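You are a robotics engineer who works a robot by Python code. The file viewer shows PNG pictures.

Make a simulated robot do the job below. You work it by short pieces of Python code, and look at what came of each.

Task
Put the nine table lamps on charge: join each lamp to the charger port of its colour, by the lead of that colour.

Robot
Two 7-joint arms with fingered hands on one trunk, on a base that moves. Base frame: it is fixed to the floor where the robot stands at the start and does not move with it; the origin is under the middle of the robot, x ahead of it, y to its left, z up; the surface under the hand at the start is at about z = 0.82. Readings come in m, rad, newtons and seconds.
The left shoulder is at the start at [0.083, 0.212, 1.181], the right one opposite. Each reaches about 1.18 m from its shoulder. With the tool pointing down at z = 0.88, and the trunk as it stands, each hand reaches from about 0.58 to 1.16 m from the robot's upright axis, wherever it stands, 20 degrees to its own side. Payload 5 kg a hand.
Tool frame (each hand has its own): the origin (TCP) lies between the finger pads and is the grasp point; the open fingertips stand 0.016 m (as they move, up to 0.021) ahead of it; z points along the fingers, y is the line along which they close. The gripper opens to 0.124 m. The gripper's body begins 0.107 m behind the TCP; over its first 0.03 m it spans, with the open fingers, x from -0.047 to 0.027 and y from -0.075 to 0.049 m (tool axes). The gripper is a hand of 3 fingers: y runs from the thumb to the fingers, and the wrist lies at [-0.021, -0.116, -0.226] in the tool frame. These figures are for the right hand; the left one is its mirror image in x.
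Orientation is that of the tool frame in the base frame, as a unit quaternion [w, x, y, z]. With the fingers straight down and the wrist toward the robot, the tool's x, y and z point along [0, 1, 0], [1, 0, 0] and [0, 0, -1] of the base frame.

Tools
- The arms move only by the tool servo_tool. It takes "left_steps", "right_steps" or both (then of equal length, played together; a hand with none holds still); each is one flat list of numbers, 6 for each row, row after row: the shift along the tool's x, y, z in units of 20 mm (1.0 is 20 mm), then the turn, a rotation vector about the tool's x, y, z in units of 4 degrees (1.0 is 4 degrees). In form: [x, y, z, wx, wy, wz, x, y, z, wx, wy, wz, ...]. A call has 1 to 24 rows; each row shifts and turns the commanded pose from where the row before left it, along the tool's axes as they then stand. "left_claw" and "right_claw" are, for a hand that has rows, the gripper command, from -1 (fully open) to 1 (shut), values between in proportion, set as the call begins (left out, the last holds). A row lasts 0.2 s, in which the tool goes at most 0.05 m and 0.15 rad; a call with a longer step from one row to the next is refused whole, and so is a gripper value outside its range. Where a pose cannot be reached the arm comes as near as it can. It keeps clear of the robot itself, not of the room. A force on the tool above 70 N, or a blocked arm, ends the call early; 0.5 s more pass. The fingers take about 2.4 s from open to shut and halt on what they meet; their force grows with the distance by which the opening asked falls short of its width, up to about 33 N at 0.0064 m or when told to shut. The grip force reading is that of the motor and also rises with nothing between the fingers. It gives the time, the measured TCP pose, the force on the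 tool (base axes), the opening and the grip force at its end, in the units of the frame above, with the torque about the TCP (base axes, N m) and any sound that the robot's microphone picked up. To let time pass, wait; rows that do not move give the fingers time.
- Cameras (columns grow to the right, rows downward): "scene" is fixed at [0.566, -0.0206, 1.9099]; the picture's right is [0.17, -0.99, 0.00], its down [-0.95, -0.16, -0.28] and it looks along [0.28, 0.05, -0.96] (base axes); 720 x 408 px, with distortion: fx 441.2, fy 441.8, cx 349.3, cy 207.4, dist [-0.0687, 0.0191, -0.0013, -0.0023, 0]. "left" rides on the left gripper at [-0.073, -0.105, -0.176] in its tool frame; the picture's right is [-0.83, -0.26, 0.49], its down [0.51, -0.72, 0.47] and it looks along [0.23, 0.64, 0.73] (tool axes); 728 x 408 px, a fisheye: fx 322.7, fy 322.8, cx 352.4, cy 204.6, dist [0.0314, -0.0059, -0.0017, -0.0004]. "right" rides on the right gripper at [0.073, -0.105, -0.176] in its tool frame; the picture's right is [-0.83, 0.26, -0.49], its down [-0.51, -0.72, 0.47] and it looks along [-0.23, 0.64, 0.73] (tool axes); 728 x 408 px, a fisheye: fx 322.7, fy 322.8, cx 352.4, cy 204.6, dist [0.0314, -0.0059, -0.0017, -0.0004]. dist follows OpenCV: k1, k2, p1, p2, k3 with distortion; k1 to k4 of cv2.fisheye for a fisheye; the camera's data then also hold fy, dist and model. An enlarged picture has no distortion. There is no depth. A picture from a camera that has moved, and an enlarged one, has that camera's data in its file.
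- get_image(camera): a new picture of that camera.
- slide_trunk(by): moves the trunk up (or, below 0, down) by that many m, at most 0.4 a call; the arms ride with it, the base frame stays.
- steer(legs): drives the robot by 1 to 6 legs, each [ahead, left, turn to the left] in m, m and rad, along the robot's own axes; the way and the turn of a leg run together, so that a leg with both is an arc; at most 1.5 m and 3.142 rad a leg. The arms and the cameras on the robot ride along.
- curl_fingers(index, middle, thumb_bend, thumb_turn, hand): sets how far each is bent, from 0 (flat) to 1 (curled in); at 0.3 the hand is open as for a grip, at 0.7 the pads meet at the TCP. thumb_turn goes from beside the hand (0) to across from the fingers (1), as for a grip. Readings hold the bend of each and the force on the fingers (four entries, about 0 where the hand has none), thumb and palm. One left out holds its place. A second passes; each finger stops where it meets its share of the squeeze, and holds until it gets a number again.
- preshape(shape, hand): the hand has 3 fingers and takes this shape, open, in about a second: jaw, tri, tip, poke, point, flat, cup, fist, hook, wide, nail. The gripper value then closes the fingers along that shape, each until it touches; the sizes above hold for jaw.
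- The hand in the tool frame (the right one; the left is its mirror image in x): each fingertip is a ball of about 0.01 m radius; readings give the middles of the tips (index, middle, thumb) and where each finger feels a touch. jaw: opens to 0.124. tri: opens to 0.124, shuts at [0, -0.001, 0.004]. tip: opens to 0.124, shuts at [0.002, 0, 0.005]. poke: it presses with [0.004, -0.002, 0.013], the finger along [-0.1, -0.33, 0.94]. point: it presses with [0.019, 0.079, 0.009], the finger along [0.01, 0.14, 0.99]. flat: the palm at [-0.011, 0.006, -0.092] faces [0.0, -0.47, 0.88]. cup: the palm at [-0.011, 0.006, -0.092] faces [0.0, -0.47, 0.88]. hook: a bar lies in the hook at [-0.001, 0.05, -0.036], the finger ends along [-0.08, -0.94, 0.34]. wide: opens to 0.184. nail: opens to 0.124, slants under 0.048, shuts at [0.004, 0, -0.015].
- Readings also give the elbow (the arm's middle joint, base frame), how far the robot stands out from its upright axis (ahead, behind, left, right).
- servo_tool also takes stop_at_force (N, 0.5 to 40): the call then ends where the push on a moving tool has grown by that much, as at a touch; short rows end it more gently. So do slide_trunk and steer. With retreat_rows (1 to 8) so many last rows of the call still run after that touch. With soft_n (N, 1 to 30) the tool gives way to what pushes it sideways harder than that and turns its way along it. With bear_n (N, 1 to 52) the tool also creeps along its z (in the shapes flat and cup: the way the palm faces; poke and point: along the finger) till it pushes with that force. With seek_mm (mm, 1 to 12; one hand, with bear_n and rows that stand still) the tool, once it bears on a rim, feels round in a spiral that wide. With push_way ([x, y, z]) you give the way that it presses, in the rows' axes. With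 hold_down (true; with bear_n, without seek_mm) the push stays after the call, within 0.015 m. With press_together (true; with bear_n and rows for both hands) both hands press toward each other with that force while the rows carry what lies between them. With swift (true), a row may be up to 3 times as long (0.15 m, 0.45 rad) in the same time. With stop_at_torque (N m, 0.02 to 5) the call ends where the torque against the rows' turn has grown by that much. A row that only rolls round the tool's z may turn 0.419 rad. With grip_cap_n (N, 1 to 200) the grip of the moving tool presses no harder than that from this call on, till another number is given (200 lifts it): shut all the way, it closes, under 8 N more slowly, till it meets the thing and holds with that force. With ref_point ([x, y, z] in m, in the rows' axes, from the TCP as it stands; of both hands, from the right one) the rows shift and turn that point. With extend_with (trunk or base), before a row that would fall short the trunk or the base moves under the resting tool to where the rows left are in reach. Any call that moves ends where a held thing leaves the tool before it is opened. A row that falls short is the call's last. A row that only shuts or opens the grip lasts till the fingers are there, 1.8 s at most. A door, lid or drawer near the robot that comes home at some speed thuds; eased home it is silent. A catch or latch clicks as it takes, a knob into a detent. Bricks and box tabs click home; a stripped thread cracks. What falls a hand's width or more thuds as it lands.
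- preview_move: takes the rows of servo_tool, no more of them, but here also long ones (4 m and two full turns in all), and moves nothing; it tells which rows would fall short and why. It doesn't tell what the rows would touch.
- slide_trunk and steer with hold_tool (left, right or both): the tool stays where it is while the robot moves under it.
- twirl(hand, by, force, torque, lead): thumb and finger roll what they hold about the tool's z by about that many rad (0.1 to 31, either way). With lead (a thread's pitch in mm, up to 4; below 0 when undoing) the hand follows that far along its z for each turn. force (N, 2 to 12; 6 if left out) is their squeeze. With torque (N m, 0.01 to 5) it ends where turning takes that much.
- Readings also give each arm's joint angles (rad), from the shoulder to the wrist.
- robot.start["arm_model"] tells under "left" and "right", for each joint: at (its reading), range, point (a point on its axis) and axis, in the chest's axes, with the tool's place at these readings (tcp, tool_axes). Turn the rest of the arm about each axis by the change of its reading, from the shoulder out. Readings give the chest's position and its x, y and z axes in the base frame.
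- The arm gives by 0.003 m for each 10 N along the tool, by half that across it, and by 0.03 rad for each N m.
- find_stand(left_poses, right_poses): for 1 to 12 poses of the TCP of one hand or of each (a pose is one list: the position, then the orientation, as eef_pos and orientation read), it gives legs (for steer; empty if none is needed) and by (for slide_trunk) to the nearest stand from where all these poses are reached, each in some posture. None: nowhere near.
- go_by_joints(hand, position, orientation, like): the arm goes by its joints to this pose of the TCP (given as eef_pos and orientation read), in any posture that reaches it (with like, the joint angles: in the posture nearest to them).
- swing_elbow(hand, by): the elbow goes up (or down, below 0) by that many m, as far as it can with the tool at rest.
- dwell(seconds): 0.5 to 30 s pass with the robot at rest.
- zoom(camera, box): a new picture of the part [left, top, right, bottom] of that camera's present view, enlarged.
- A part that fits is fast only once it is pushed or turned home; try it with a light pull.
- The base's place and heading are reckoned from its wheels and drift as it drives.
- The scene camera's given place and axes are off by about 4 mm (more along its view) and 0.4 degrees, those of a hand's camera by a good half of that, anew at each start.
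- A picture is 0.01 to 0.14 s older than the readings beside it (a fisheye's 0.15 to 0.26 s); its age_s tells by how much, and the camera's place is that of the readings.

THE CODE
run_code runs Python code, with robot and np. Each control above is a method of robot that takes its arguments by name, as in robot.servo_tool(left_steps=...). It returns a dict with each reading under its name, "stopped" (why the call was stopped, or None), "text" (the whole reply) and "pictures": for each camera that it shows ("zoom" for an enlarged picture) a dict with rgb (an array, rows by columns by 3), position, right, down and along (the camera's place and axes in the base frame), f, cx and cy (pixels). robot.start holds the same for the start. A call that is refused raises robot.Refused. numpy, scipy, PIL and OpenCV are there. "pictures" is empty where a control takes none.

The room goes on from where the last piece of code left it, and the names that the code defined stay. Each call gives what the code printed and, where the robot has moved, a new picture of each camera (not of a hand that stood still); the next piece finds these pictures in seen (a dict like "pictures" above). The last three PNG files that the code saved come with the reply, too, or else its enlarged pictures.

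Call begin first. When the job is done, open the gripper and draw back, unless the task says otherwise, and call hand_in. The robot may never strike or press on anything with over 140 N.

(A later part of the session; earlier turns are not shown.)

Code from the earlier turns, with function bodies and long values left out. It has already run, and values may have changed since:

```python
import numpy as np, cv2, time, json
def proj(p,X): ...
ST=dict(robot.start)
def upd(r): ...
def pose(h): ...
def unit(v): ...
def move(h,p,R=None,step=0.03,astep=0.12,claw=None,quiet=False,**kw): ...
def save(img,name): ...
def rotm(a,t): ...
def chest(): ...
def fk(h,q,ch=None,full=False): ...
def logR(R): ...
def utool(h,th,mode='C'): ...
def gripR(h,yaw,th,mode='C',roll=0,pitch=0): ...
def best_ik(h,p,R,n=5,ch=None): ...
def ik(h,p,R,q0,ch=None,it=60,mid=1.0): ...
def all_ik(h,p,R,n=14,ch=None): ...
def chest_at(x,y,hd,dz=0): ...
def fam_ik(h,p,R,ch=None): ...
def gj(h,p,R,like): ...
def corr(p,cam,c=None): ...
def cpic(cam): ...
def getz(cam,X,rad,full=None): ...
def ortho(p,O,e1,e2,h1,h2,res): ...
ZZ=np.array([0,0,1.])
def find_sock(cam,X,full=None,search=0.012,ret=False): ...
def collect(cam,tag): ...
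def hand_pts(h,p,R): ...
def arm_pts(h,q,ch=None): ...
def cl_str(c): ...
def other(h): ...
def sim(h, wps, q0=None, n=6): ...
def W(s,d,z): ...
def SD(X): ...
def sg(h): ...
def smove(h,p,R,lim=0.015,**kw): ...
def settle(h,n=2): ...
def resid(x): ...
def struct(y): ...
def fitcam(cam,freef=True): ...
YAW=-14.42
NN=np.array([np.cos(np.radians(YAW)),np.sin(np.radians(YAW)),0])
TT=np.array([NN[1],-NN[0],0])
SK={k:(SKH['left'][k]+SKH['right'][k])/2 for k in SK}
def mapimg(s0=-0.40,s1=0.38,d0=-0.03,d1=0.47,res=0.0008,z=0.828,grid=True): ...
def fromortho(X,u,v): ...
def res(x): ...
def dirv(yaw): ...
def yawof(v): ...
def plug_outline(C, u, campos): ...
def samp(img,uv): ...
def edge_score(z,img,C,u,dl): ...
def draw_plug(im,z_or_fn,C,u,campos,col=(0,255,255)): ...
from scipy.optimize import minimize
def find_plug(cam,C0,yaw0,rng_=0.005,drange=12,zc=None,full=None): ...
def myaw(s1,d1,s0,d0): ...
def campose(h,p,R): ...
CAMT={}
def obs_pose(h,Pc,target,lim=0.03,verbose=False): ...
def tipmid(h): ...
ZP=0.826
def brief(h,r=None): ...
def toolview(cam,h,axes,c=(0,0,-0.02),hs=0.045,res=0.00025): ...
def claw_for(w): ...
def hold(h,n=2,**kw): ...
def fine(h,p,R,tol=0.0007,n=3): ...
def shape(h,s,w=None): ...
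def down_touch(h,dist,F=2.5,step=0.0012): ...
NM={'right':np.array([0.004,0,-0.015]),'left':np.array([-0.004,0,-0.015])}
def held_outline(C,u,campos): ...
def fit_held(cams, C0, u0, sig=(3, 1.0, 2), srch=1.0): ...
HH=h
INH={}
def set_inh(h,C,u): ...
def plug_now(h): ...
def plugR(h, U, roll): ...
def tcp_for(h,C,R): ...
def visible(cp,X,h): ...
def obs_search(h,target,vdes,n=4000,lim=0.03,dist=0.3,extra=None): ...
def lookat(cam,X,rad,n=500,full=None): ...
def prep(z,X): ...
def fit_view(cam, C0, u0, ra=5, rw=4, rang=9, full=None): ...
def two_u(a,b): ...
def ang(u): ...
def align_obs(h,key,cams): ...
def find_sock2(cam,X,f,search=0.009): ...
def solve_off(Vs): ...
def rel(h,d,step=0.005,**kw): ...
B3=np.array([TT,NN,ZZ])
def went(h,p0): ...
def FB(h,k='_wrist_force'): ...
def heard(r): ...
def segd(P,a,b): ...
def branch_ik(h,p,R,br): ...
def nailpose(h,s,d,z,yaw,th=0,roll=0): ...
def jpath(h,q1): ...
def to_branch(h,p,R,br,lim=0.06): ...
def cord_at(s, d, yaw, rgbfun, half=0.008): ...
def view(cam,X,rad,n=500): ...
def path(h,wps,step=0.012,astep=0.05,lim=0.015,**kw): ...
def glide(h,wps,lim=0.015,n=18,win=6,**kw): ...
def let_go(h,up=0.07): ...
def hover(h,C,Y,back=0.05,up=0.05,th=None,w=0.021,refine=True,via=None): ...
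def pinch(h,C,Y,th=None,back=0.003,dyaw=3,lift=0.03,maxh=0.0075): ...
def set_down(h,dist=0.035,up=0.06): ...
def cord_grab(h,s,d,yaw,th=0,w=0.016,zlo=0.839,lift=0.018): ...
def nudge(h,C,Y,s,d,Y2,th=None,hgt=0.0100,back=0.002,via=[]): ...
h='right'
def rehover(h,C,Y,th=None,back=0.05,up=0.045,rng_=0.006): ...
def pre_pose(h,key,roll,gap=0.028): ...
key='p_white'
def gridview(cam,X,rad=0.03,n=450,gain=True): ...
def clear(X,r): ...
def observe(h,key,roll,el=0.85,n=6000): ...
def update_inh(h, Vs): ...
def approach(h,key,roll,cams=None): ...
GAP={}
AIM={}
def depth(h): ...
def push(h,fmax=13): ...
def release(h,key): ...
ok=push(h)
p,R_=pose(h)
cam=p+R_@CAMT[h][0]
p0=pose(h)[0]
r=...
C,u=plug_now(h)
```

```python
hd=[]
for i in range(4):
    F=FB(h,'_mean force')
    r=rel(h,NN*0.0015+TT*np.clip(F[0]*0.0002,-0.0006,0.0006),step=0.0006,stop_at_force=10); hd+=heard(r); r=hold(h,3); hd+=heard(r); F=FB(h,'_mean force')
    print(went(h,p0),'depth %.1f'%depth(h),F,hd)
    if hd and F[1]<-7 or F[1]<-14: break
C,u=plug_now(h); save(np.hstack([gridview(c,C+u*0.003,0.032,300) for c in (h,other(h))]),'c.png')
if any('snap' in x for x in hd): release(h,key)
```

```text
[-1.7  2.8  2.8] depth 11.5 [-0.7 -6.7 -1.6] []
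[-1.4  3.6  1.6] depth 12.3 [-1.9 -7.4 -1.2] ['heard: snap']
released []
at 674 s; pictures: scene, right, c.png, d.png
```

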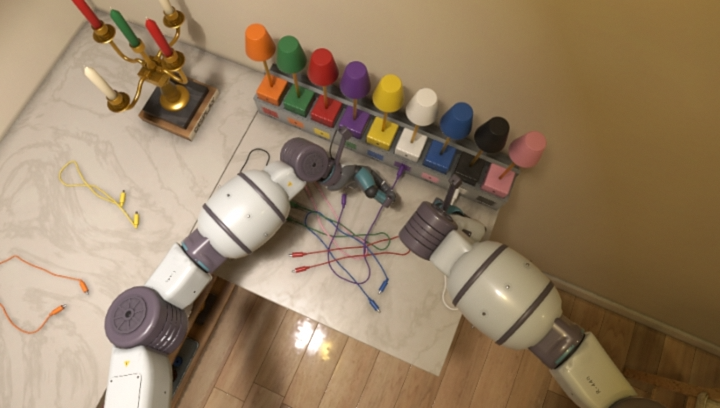

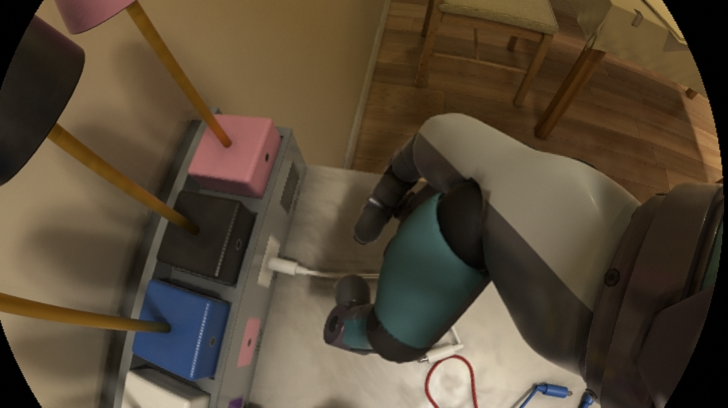

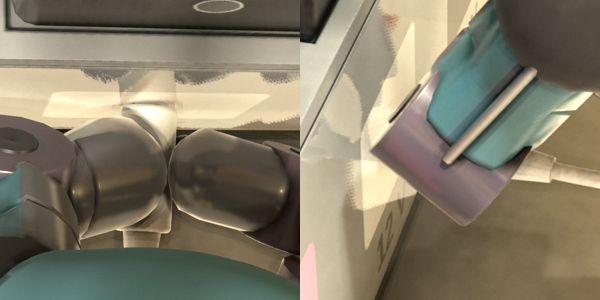

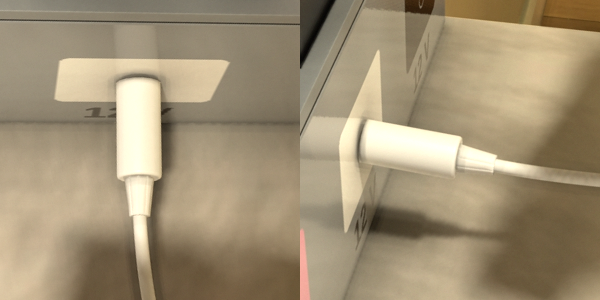

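```python
def lat(h):
    d=AIM[h]-pose(h)[0]; return d-NN*(d@NN)
def approach(h,key,roll,cams=None,minscore=4.0):
    cams=cams or [h,other(h)]
    move(h,*pre_pose(h,key,roll,0.022),step=0.006,astep=0.03,quiet=True); hold(h)
    V1=align_obs(h,key,cams); a=V1[0]; gap=np.mean([(a['sock']-a['C']-a['u']*0.022)@NN for a in V1])
    GAP[h]=pose(h)[0]@NN+gap; off=solve_off(V1); u=two_u(V1[0],V1[1]); print(' off',(B3@off*1000).round(1),ang(u))
    save(np.hstack([a['im'] for a in V1]),'b.png')
    assert min(a['score'] for a in V1)>minscore and np.linalg.norm(off)<0.009
    AIM[h]=pose(h)[0]+off
    rel(h,off+NN*(gap-0.012)); hold(h)
    for i in range(4):
        if depth(h)>-4: break
        rel(h,lat(h)*0.6+NN*0.0025,step=0.002); hold(h,2)
    print(' left over',(B3@lat(h)*1000).round(1),'gap %.1f'%(-depth(h)))
    C,u=plug_now(h); save(np.hstack([gridview(c,C+u*0.016,0.022,300) for c in cams]),'c.png')
def push(h,fmax=12):
    hd=[]; log=[]; F=np.zeros(3)
    for i in range(22):
        dp=depth(h); fw=0.002 if F[1]>-7.5 else (0.001 if F[1]>-fmax else 0)
        if np.linalg.norm(F)<1.5: side=lat(h)*0.5
        else: side=TT*np.clip(F[0]*0.0003,-0.0008,0.0008)+ZZ*np.clip(F[2]*0.0003,-0.0008,0.0008)
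        r=rel(h,NN*fw+side,step=0.0008,stop_at_force=9); hd+=heard(r); r=hold(h,3); hd+=heard(r); F=FB(h,'_mean force')
        log.append('%.1f:(%.0f,%.0f,%.0f)'%(depth(h),*F))
        if depth(h)<3 and F[1]<-3.5: log.append('rim?'); break
        if (hd and F[1]<-7) or depth(h)>16 or F[1]<-17 or (fw==0 and i>13): break
    print(' '.join(log),hd,'against aim',(-B3@lat(h)*1000).round(1))
    C,u=plug_now(h); save(np.hstack([gridview(c,C+u*0.008,0.028,300) for c in (h,other(h))]),'d.png')
    return any('snap' in x for x in hd)
AWAY={'left':(W(-0.33,0.4,1.03),gripR('left',YAW-60,40,'C',-25)),'right':(W(0.48,0.3,1.03),gripR('right',YAW+30,45,'C',30))}
def away(h):
    p,R=pose(h); s=SD(p); w=[]
    if s[2]<0.97 or s[1]<0.16: w.append((W(s[0],max(s[1],0.18),max(s[2],0.99)),R))
    path(h,w+[AWAY[h]],step=0.04,astep=0.13)
away('left'); away('right')
save(mapimg(res=0.001),'map.png')
```

```text
path left err [ 1.6  0.9 -0.4] 0.28 F [0.5 0.4 0. ] []
path right err [-0.1  0.9  0.5] 0.36 F [ 0.3 -1.3  0.9] []
at 682 s; pictures: scene, right, left, map.png
```

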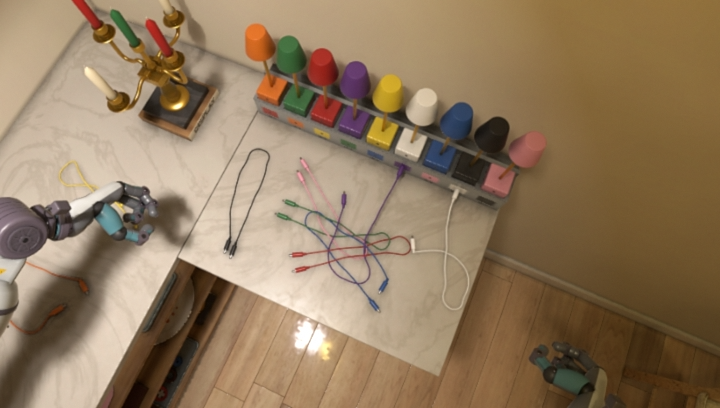

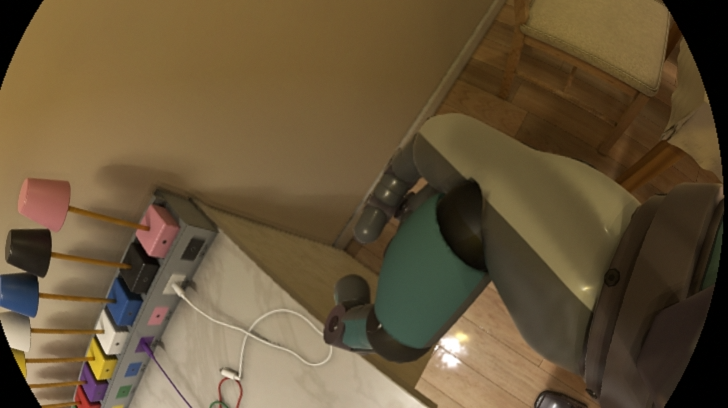

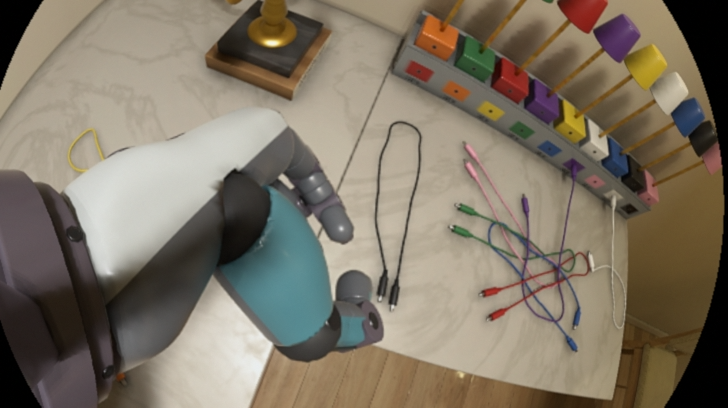

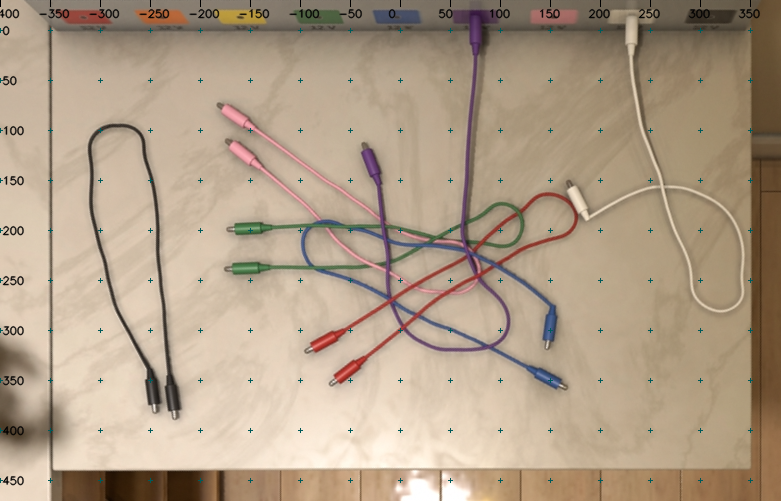

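```python
CAP=200; TH=41
h='right'
Cb,Yb,imb=find_plug('scene',W(0.177,0.169,ZP),YAW+27,0.005)
C,Y,im2=hover(h,Cb,Yb)
C,Y=nudge(h,C,Y,0.16,0.098,YAW+22)
C,Y,im3=rehover(h,C,Y)
save(np.hstack([imb,im2,im3]),'a.png')
pinch(h,C,Y)
```

```text
plug scene [177.3 169.2 826. ] yaw 12.6 score 7.77
path right err [-2.6  3.3  1.7] 0.34 F [-0.3 -0.9 -0.4] []
at the plug: lamp 159 tip 142 wall 227 cand 542 tab 9 jm 349 -e -0 oth 394 [2.117, 0.668, -1.95, 2.037, -2.557, 1.709, -0.058]
plug right [177.6 170.  826. ] yaw 11.6 score 7.70
nails off by [-1.1 -0.1 10.3] None
r t 694.7 SD [174.8 165.7 822.5] F [0.4, -0.5, 0.6] open 0.0045 grip 3.7 ff [3.4, 0.1, 0.0, 0.0, 3.1, 0.0]
   tips [0.0059, 0.0122, -0.0145] [0.0029, -0.0148, -0.0167] touch [[-0.0003, 0.0051, -0.0058], None, [-0.0018, -0.0069, -0.0062]] stopped None
path right err [-0.9 -1.3 -2.1] 0.38 F [ 0.7  0.5 -0.1] []
[[0.0, 0.0052, -0.0051], None, [-0.0013, -0.0069, -0.0058]]
plug right [158.4  99.2 826. ] yaw 8.0 score 8.04
STOPPED stopped in row 11 (right hand): the force on the tool changed by as much as was asked; the commanded pose now lies on the row's line, as far along as the tool got
nails off by [-0.2  0.   5.2] [None, None, [-0.004, -0.0235, -0.0055]]
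r t 712.3 SD [158.6  95.2 818.3] F [0.9, 0.5, 3.5] open 0.0017 grip 6.2 ff [8.2, 0.1, 0.0, 0.0, 8.3, 0.0]
   tips [0.0058, 0.0105, -0.014] [0.0033, -0.0156, -0.0159] touch [[0.0028, 0.0023, -0.0076], None, [0.0035, -0.0103, -0.0074]] stopped None
r t 716.5 SD [158.4  94.  846.1] F [0.8, -0.8, -0.5] open 0.001 grip 14.1 ff [13.6, 0.1, 0.0, 0.0, 12.9, 0.1]
   tips [0.0062, 0.0102, -0.0134] [0.0025, -0.0147, -0.0158] touch [[0.003, 0.0033, -0.0072], None, [0.0043, -0.0085, -0.0069]] stopped None
in hand 5.52 [-0.3 -3.2 -0.9]
at 717 s; pictures: scene, right, a.png, p.png
```

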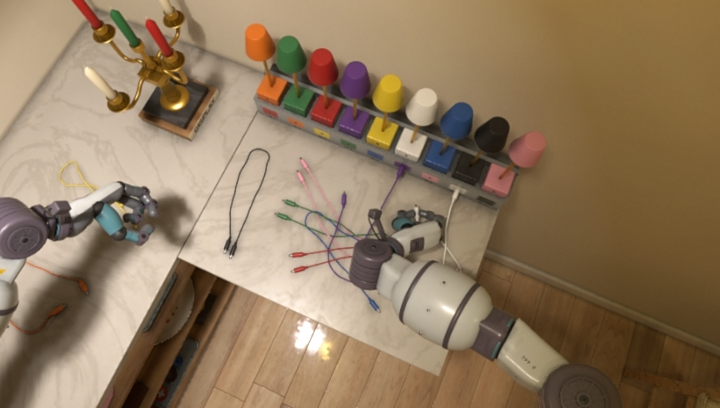

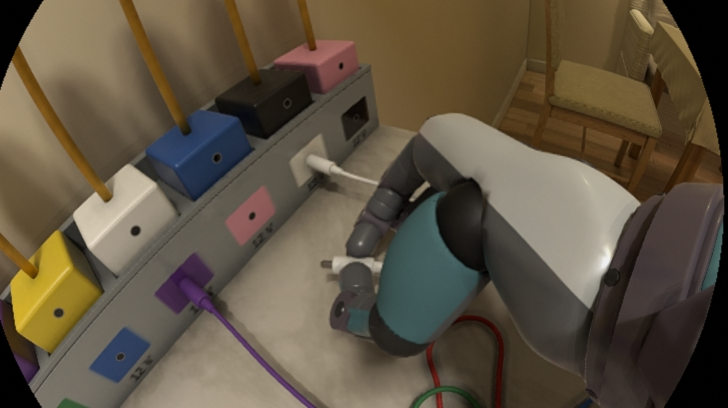

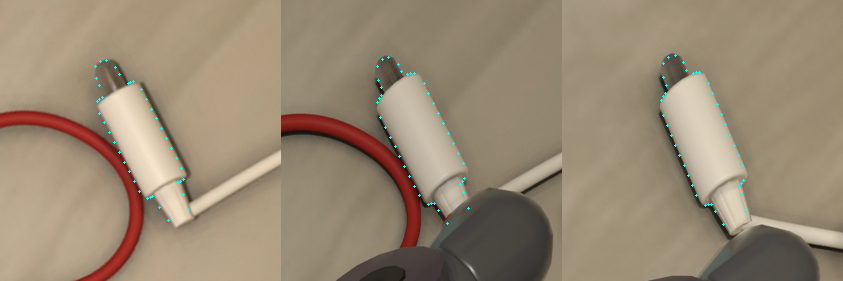

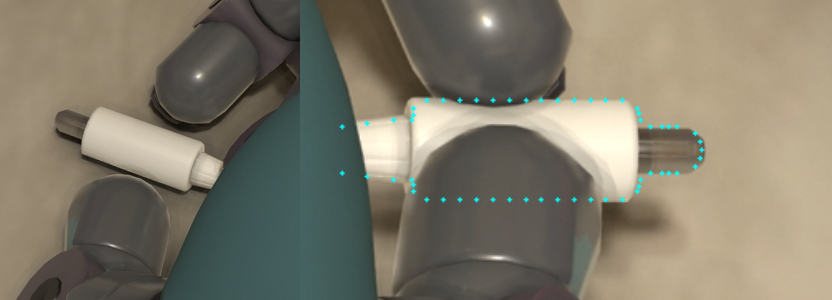

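```python
_held0=held_outline
SIDE=[False]
def held_outline(C,u,campos):
    P,Nn,Wt=_held0(C,u,campos)
    if SIDE[0]:
        a=(P-C)@u; Wt=np.where(a<-0.0135,1.6,np.where(a>0.0135,1.5,np.where(a<-0.009,0.6,np.where(a>0.0095,0.5,0.12))))
    return P,Nn,Wt
_fit_view0=fit_view
def fit_view(cam,C0,u0,ra=5,rw=4,rang=9,full=None):
    SIDE[0]=(cam!=HH)
    try: return _fit_view0(cam,C0,u0,ra=6 if SIDE[0] else ra,rw=5 if SIDE[0] else rw,rang=15 if SIDE[0] else 12,full=full)
    finally: SIDE[0]=False
def observe(h,key,roll,el=0.36,az=0.16,n=6000):
    o=other(h); X=SK[key]-NN*0.05
    p,R=pre_pose(h,key,roll,-0.009); q,e,mg,_=ik(h,p,R,ST[h+'_joint angles'],it=30); ex=arm_pts(h,q); print('final pose',cl_str(clear(*ex)),'jm %.2f e %.4f'%(mg,e))
    b=obs_search(o,X,TT*sg(o)-NN*az+ZZ*el,extra=ex,lim=0.04,n=n,dist=0.36)
    if b: path(o,[b],step=0.035,astep=0.12); hold(o)
def present(h,key,roll,via=[],step=0.012,**kw):
    global HH; HH=h
    path(h,via+[pre_pose(h,key,roll,0.04)],step=step,astep=0.06,lim=0.008); r=hold(h); print('touch',r.get(h+'_touch'))
    observe(h,key,roll,**kw)
    Vs=align_obs(h,key,[h,other(h)]); old=INH[h]; update_inh(h,Vs)
    save(np.hstack([a['im'] for a in Vs]),'b.png')
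key='l_white'
p,R_=pose(h)
present(h,key,15,via=[(p+ZZ*0.04,R_)])
```

```text
path right err [-0.9  0.   1.5] 0.13 F [ 0.3  0.7 -0.3] []
touch [[0.0027, 0.0025, -0.0051], None, [0.0031, -0.0092, -0.0062]]
final pose lamp 19 tip -8 wall 77 cand 362 tab 95 jm 0.46 e 0.0000
obs cost 0.11 cam [-0.2923  0.0939  1.0684] tcp [-0.129   0.076   0.9244] lamp 48 tip 54 wall 133 cand 71 tab 55 jm 831 -e -0 oth 141
path left err [-0.7 -2.3 -0.5] 0.31 F [-0.3 -0.6  0.5] []
  right score 5.51 x [ 2.  -3.7  3. ] sock 0.98 [ 0.4  1.5 -0.3] wn(s,z) [0.96 0.28] e -2.8 gap 38.5 turn -10.2
  left score 5.06 x [-3.6  5.  -1.2] sock 0.97 [1.5 5.7 1.2] wn(s,z) [0.38 0.92] e -8.9 gap 45.1 turn 4.2
 in hand [  5.1  -9.7 -13. ] [0.717 0.198 0.669] tilt 43.0 yaw -12.6 pitch -9.0
at 725 s; pictures: scene, right, left, b.png
```

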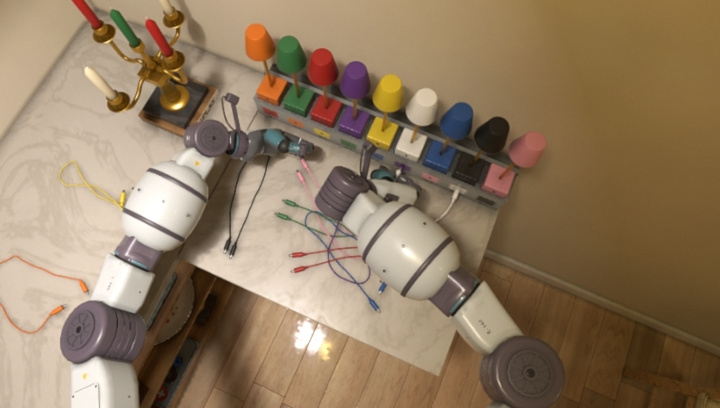

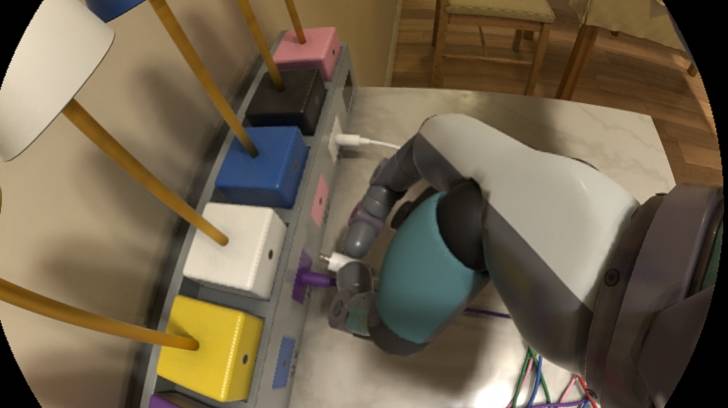

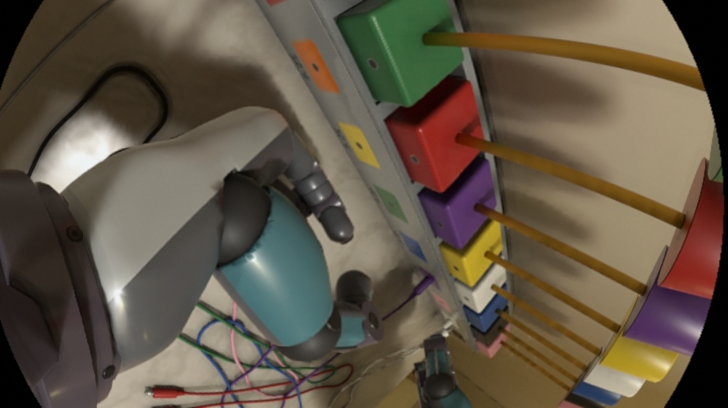

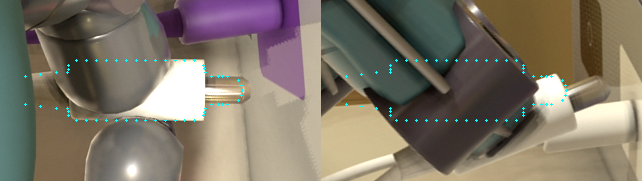

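```python
INH[h]=(np.array([0.002,-0.003,-0.006]),unit([0.96,-0.05,0.26]))
p,R_=pose(h)
path(h,[(p+TT*0.06-NN*0.03,R_),(p+TT*0.085-NN*0.04-ZZ*0.055,R_)],step=0.01,lim=0.008)
ims=[]
for i in range(3):
    r=upd(robot.dwell(seconds=3)); C_,u_=plug_now(h); a=fit_view(h,C_,u_); print(ST['t'],round(a['score'],2),a['x'].round(1),r.get(h+'_touch'),ST[h+'_finger forces'])
    ims.append(gridview('left',C_,0.04,330))
save(np.hstack(ims),'a.png')
```

```text
path right err [-1.6  0.2 -1.7] 0.0 F [ 0.7  0.7 -1. ] []
731.0 5.51 [ 1.9 -2.3  1.3] [[0.0069, 0.0025, -0.0052], None, [0.004, -0.0087, -0.0061]] [14.5, 0.1, 0.0, 0.0, 15.2, 0.0]
734.0 5.72 [ 1.6 -1.7  0.7] [[0.0073, 0.0027, -0.005], None, [0.0037, -0.0089, -0.0061]] [14.6, 0.0, 0.0, 0.1, 15.2, 0.0]
737.0 5.71 [ 1.6 -1.7  0.7] [[0.0066, 0.0022, -0.0051], None, [0.0042, -0.009, -0.0062]] [14.6, 0.1, 0.1, 0.0, 15.1, 0.1]
at 737 s; pictures: scene, right, a.png
```

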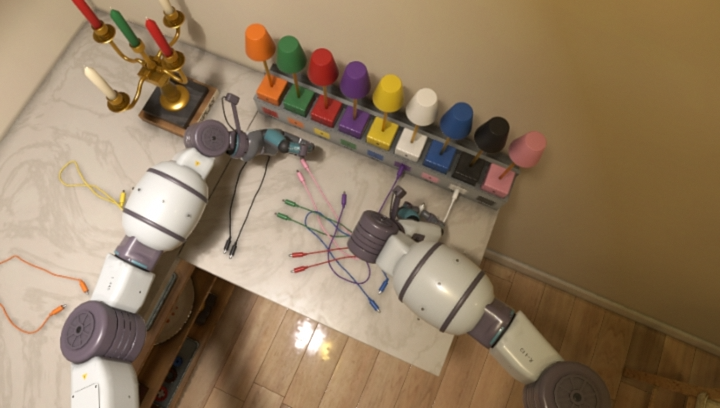

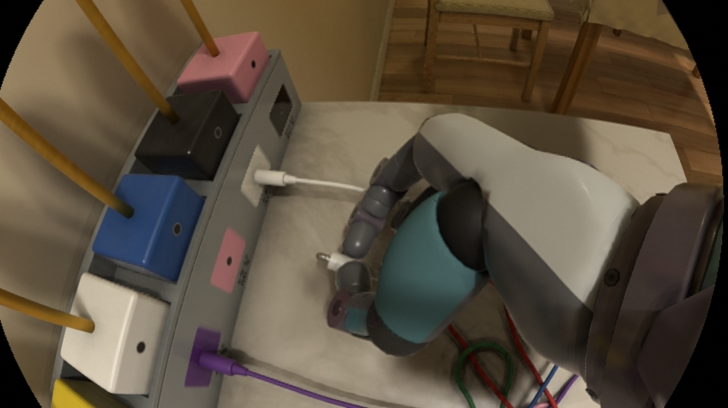

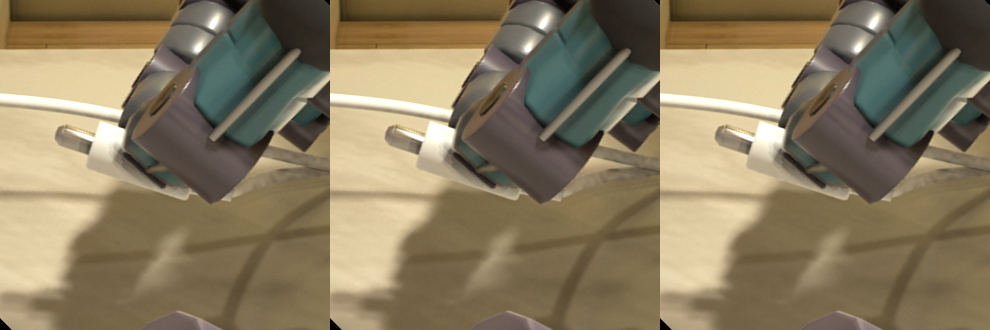

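```python
INH[h]=(np.array([0.003,-0.003,-0.005]),unit([0.975,-0.05,0.21]))
Rl=plugR(h,dirv(YAW+18),0)
path(h,[(tcp_for(h,W(0.16,0.1,0.85),Rl),Rl)],step=0.008,lim=0.008)
set_down(h,up=0.04)
C,Y,im3=rehover(h,W(0.16,0.1,ZP),YAW+18,rng_=0.009)
def measure(h,tag='',C=None,u=None,quiet=False):
    global HH; HH=h
    if C is None: C,u=plug_now(h)
    Vs=[fit_view(c,C,u) for c in(h,other(h))]; print(tag,[round(a['score'],1) for a in Vs],end=''); update_inh(h,Vs); return np.hstack([a['im'] for a in Vs])
def pinch2(h,C,Y,th=None,back=0.003,dyaw=3,maxh=0.0072,bear=8,cap=8):
    th=TH if th is None else th
    R=gripR(h,Y-dyaw*sg(h),th); G=C-dirv(Y)*back; DN=list(utool(h,th)[1])
    move(h,G+ZZ*0.035-R@NM[h],R,quiet=True); fine(h,G+ZZ*0.016-R@NM[h],R,tol=0.001)
    r=down_touch(h,0.016); p,R_=pose(h); off=B3@(p+R_@NM[h]-G); print('nails off by',(off*1000).round(1),r.get(h+'_touch'))
    r=hold(h,6,bear_n=bear,push_way=DN); p,R_=pose(h); off=B3@(p+R_@NM[h]-G); print('pressed: off by',(off*1000).round(1),r.get(h+'_touch'),FB(h))
    if off[2]>maxh:
        rel(h,ZZ*0.02); raise RuntimeError('nails too high')
    r=hold(h,8,claw=1,grip_cap_n=cap,bear_n=bear,push_way=DN); brief(h,r)
    p,R_=pose(h); print('closed: off by',(B3@(p+R_@NM[h]-G)*1000).round(1)); set_inh(h,C,dirv(Y))
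pinch2(h,C,Y)
ims=[measure(h,'closed')]
rel(h,ZZ*0.025,step=0.004); r=hold(h); brief(h,r); ims.append(measure(h,'lifted'))
save(np.vstack(ims),'a.png')
```

```text
path right err [0.2 2.7 0.6] 0.51 F [-0.4 -0.1  0.2] []
STOPPED stopped in row 15 (right hand): the force on the tool changed by as much as was asked; the commanded pose now lies on the row's line, as far along as the tool got
down True [160. 101. 825.]
plug right [156.2  98.  826. ] yaw -5.7 score 8.12
STOPPED stopped in row 11 (right hand): the force on the tool changed by as much as was asked; the commanded pose now lies on the row's line, as far along as the tool got
nails off by [-0.7  0.1  5.8] None
pressed: off by [-0.8 -0.9  4.7] [None, None, [-0.003, -0.0245, -0.0066]] [-1.6  0.5  8.9]
r t 761.1 SD [155.2  95.2 816.5] F [-1.6, -0.3, 7.5] open 0.0038 grip 8.2 ff [7.4, 0.1, 0.0, 0.0, 11.6, 0.1]
   tips [0.0063, 0.0087, -0.014] [0.0044, -0.016, -0.0163] touch [[0.0043, 0.0023, -0.0112], None, [0.0008, -0.0118, -0.0095]] stopped None
closed: off by [-0.7 -1.1  4.4]
closed [np.float64(5.9), np.float64(5.6)] in hand [  5.6  -8.2 -14. ] [0.611 0.027 0.791] tilt 52.3 yaw +4.1 pitch -11.1
r t 763.4 SD [155.7  94.4 836.3] F [-0.2, 0.0, 0.6] open 0.0018 grip 3.5 ff [3.9, 0.0, 0.0, 0.0, 3.6, 0.0]
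   tips [0.0066, 0.0107, -0.0143] [0.0026, -0.016, -0.0169] touch [[0.0017, 0.0029, -0.0101], None, [0.0026, -0.0083, -0.0095]] stopped None
lifted [np.float64(5.3), np.float64(5.4)] in hand [ 11.  -18.6 -27.1] [0.281 0.245 0.928] tilt 73.1 yaw -10.8 pitch -31.1
at 763 s; pictures: scene, right, a.png
```

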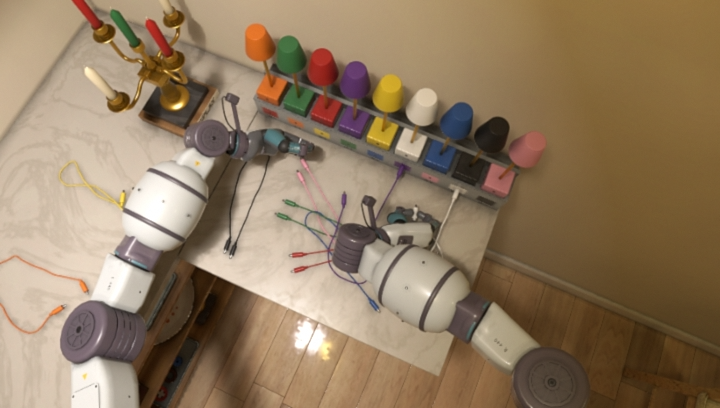

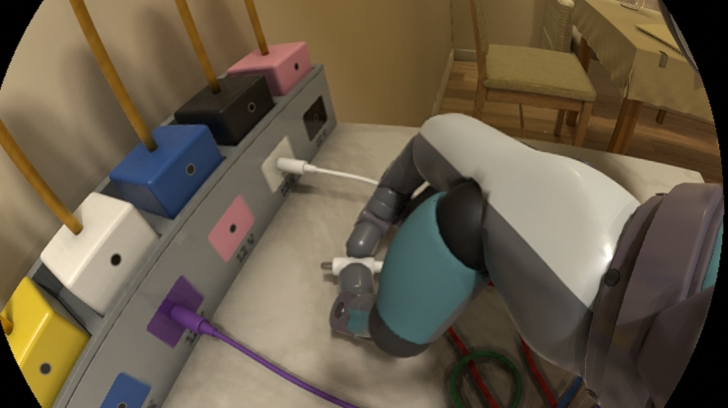

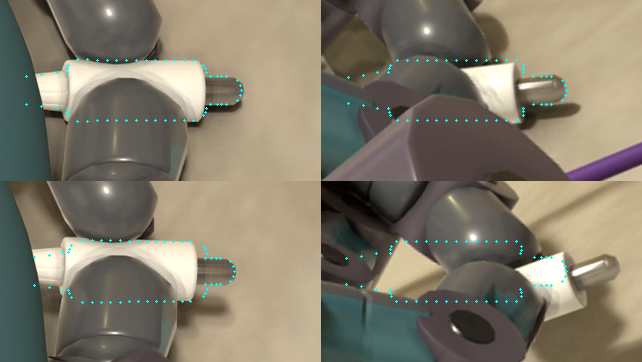

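```python
INH[h]=(np.array([0.003,-0.003,-0.009]),unit([0.77,-0.05,0.64]))
Rm=plugR(h,NN,55)
path(h,[(tcp_for(h,W(0.13,0.09,0.925),Rm),Rm)],step=0.008,lim=0.008); hold(h)
ims=[]
for cap in(8,14,22,200):
    r=hold(h,3,claw=1,grip_cap_n=cap); print(cap,ST[h+'_finger forces'][0],r.get(h+'_touch'))
    ims.append(measure(h,'   '))
save(np.vstack(ims),'a.png')
```

```text
path right err [ 0.8 -0.5  0.6] 0.35 F [ 0.1 -0.6 -0.4] []
8 3.9 [[0.0019, 0.0033, -0.0101], None, [0.0027, -0.0079, -0.0092]]
    [np.float64(5.6), np.float64(7.0)] in hand [-0.5 -6.2 -6.9] [ 0.763 -0.148  0.629] tilt 39.5 yaw +3.0 pitch +5.0
14 6.9 [[0.002, 0.0029, -0.008], None, [0.0033, -0.0082, -0.0089]]
    [np.float64(5.8), np.float64(7.0)] in hand [-0.6 -6.2 -7.1] [ 0.766 -0.143  0.627] tilt 39.3 yaw +2.6 pitch +4.8
22 9.2 [[0.0026, 0.0034, -0.0075], None, [0.0049, -0.0081, -0.0064]]
    [np.float64(5.7), np.float64(6.9)] in hand [ 0.1 -6.1 -7. ] [ 0.77  -0.146  0.621] tilt 38.9 yaw +2.4 pitch +5.3
200 13.3 [[0.0029, 0.003, -0.0068], None, [0.004, -0.0085, -0.007]]
    [np.float64(5.7), np.float64(7.0)] in hand [-0.5 -5.7 -6.6] [ 0.781 -0.095  0.617] tilt 38.3 yaw +0.2 pitch +3.1
at 771 s; pictures: scene, right, a.png
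```

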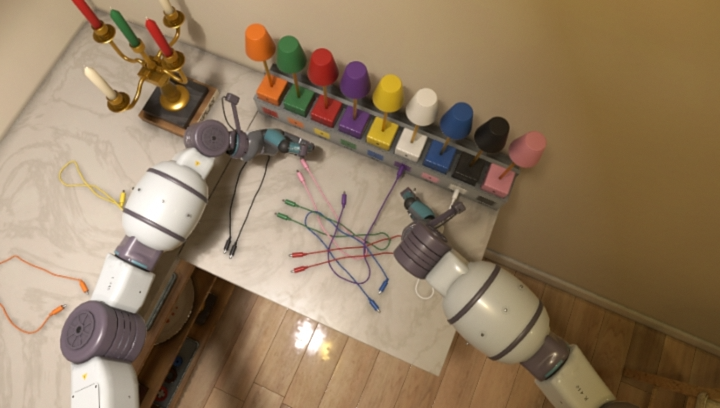

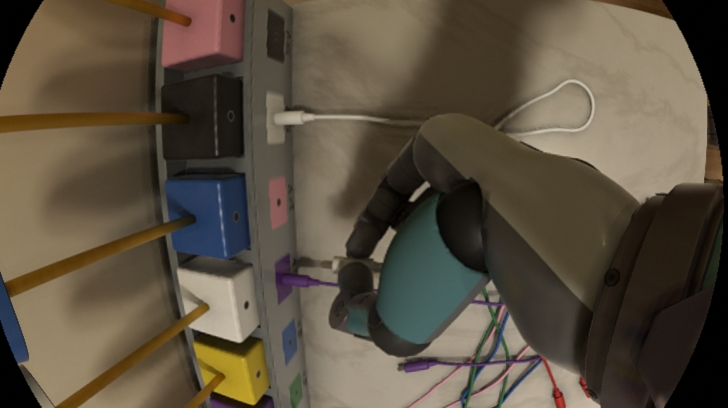

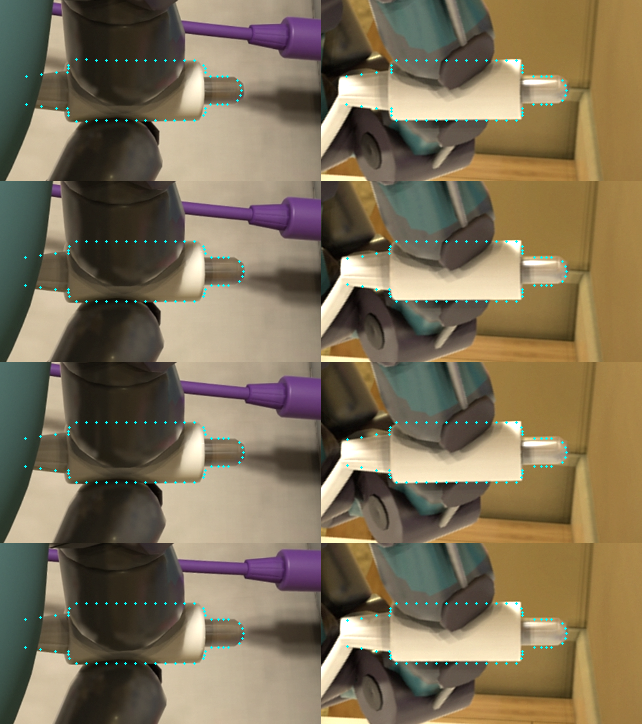

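```python
def fit_view(cam,C0,u0,ra=5,rw=4,rang=12,full=None,stiff=None):
    z=getz(cam,C0,0.045,full)
    if z is None: return None
    stiff=STIFF[0] if stiff is None else stiff
    SIDE[0]=(cam!=HH) and stiff
    if cam!=HH: ra,rw=7,6
    if stiff: rang=0
    u0=unit(u0); v=unit(C0-z['position']); w=unit(np.cross(v,u0)); e1=unit(u0-v*(u0@v)); I=prep(z,C0)
    def par(x): return C0+(e1*x[0]+w*x[1])*1e-3, unit(u0+w*x[2]*0.06)
    def f(x,lv,dl):
        C,u=par(x); P,Nn,Wt=held_outline(C,u,z['position']); a=samp(I[lv],proj(z,np.vstack([P+Nn*dl,P-Nn*dl])))
        return -(np.sqrt(np.minimum(np.linalg.norm(a[:len(P)]-a[len(P):],axis=1),60))*Wt).sum()/Wt.sum()+0.002*(x[0]**2+x[1]**2+x[2]**2)+(0.25*x[2]**2 if stiff else 0)
    g=[(a,b,c) for a in np.arange(-ra,ra+.1,1.25) for b in np.arange(-rw,rw+.1,1.0) for c in np.arange(-rang,rang+.1,3)/3.44]
    sc=[f(x,0,0.001) for x in g]; best=None
    for i in np.argsort(sc)[:6]:
        x=np.array(g[i]); r=minimize(f,x,args=(1,0.0005),method='Nelder-Mead',options=dict(initial_simplex=np.vstack([x,x+0.5*np.eye(3)]),xatol=0.03,fatol=2e-3))
        if best is None or r.fun<best.fun: best=r
    C,u=par(best.x); vv=unit(C-z['position']); e1=unit(u-vv*(u@vv)); e2=np.cross(vv,e1); res=0.00022
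    if e2[2]>0.3: e2=-e2
    O=C+u*0.003; im=ortho(z,O,e1,e2,0.031,0.0143,res)[:130,:280]; P,_,_=held_outline(C,u,z['position']); SIDE[0]=False
    m=np.percentile(im,90); im=np.clip(im*min(2.5,190/max(m,1)),0,255).astype(np.uint8)
    d=P-z['position']; X=z['position']+d*(((O-z['position'])@vv)/(d@vv))[:,None]
    for q in np.stack([((X-O)@e1+0.031)/res,((X-O)@e2+0.0143)/res],1): cv2.circle(im,(int(round(q[0])),int(round(q[1]))),1,(0,255,255),-1)
    return dict(cam=cam,C=C,u=u,w=unit(np.cross(vv,u)),v=vv,pos=z['position'],im=im,score=float(-best.fun),x=best.x)
STIFF=[False]
_approach0=approach
def approach(h,key,roll,**kw):
    STIFF[0]=True
    try:
        w,_=sim(h,[pre_pose(h,key,roll,0.022),pre_pose(h,key,roll,-0.009)]); print(cl_str(w)); assert w['lamp']>0.002 and w['-e']>-0.002
        _approach0(h,key,roll,**kw)
    finally: STIFF[0]=False
hold(h,2,claw=1,grip_cap_n=26)
path(h,[pre_pose(h,key,25,0.045)],step=0.01,astep=0.06,lim=0.008)
approach(h,key,25)
```

```text
path right err [-0.5  1.   1.7] 0.48 F [-0.2  0.5  0.4] []
lamp 21 tip -9 wall 76 cand 393 tab 89 jm 442 -e -0 oth 147
  right score 4.94 x [0.8 0.6 0.2] sock 0.82 [ 0.4  1.6 -4.2] wn(s,z) [0.99 0.1 ] e -4.7 gap 22.6 turn -1.0
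  left score 5.11 x [-6.  4. -0.] sock 0.96 [2.  7.7 2. ] wn(s,z) [0.38 0.92] e -5.8 gap 30.8 turn -0.3
 off [-4.2  0.  -4.5] yaw -1.0 pitch -0.0
 left over [1.2 0.  0.3] gap 3.6
at 781 s; pictures: scene, right, b.png, c.png
```

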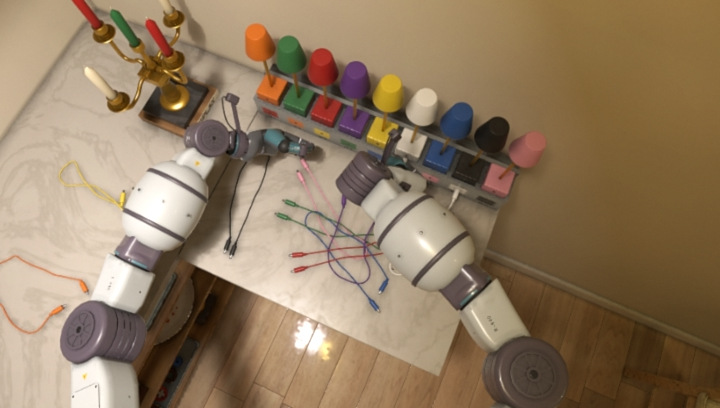

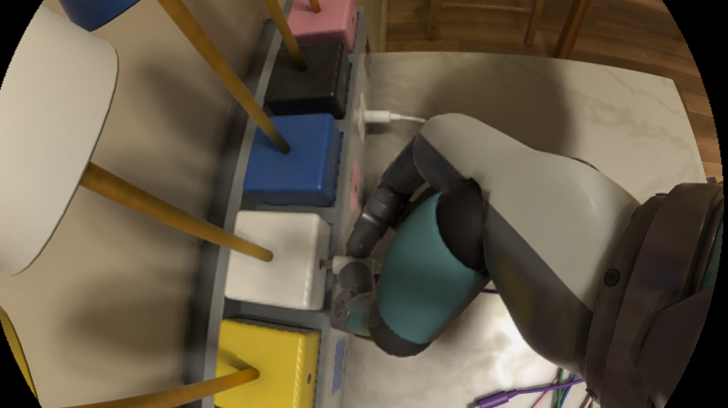

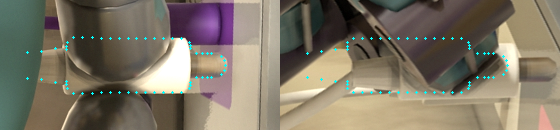

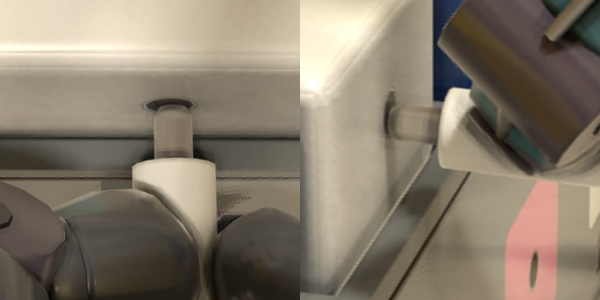

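```python
GAP[h]=pose(h)[0]@NN+0.0003; AIM[h]=pose(h)[0]-TT*0.0007+ZZ*0.0015
rel(h,lat(h),step=0.001); r=hold(h,3); print((B3@lat(h)*1000).round(1),FB(h,'_mean force'))
ok=push(h); print(ok)
```

```text
[-0.7 -0.  -0.2] [-0.5 -0.7 -0.6]
3.2:(-2,-1,0) 2.1:(-2,-3,-0) 5.2:(-1,-4,0) 5.6:(-0,-8,-0) 7.1:(-0,-10,-0) 8.1:(-0,-9,1) 8.3:(-1,-10,0) 9.5:(-0,-9,-1) 10.8:(0,-8,-1) ['heard: snap'] against aim [-1.6  0.   0.4]
True
at 797 s; pictures: scene, right, d.png
```

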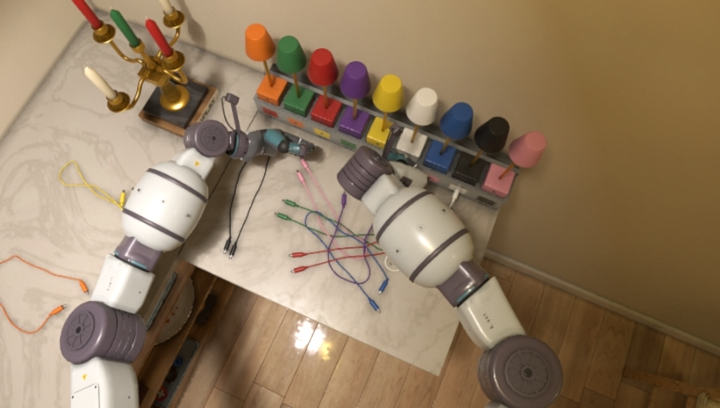

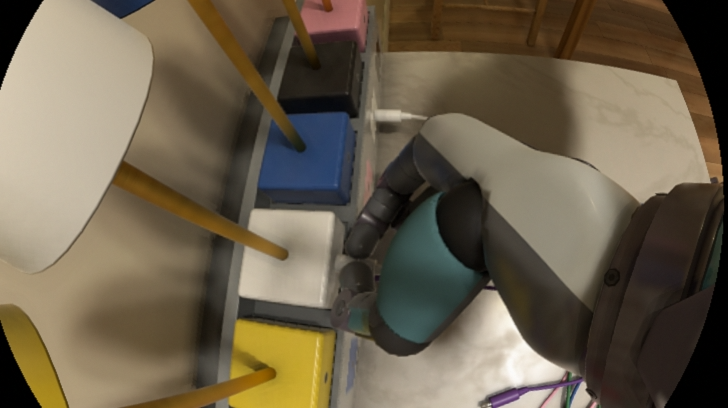

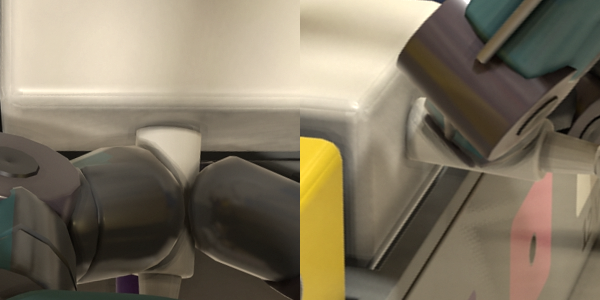

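```python
def seat(h):
    d0=depth(h)
    for i in range(3):
        if FB(h,'_mean force')[1]<-11: break
        rel(h,NN*0.0012,step=0.0006,stop_at_force=8); hold(h,3)
    print('seated: +%.1f mm'%(depth(h)-d0),FB(h,'_mean force'))
seat(h); release(h,key)
away('left'); away('right')
save(mapimg(res=0.001),'map.png')
```

```text
seated: +0.2 mm [  0.2 -11.5   0.2]
released []
path left err [-2.9 -0.1 -0.8] 0.13 F [ 0.3  0.2 -0.7] []
path right err [-0.4  0.9 -0.5] 0.16 F [-0.1 -0.2 -0.5] []
at 815 s; pictures: scene, right, left, d.png, map.png
```

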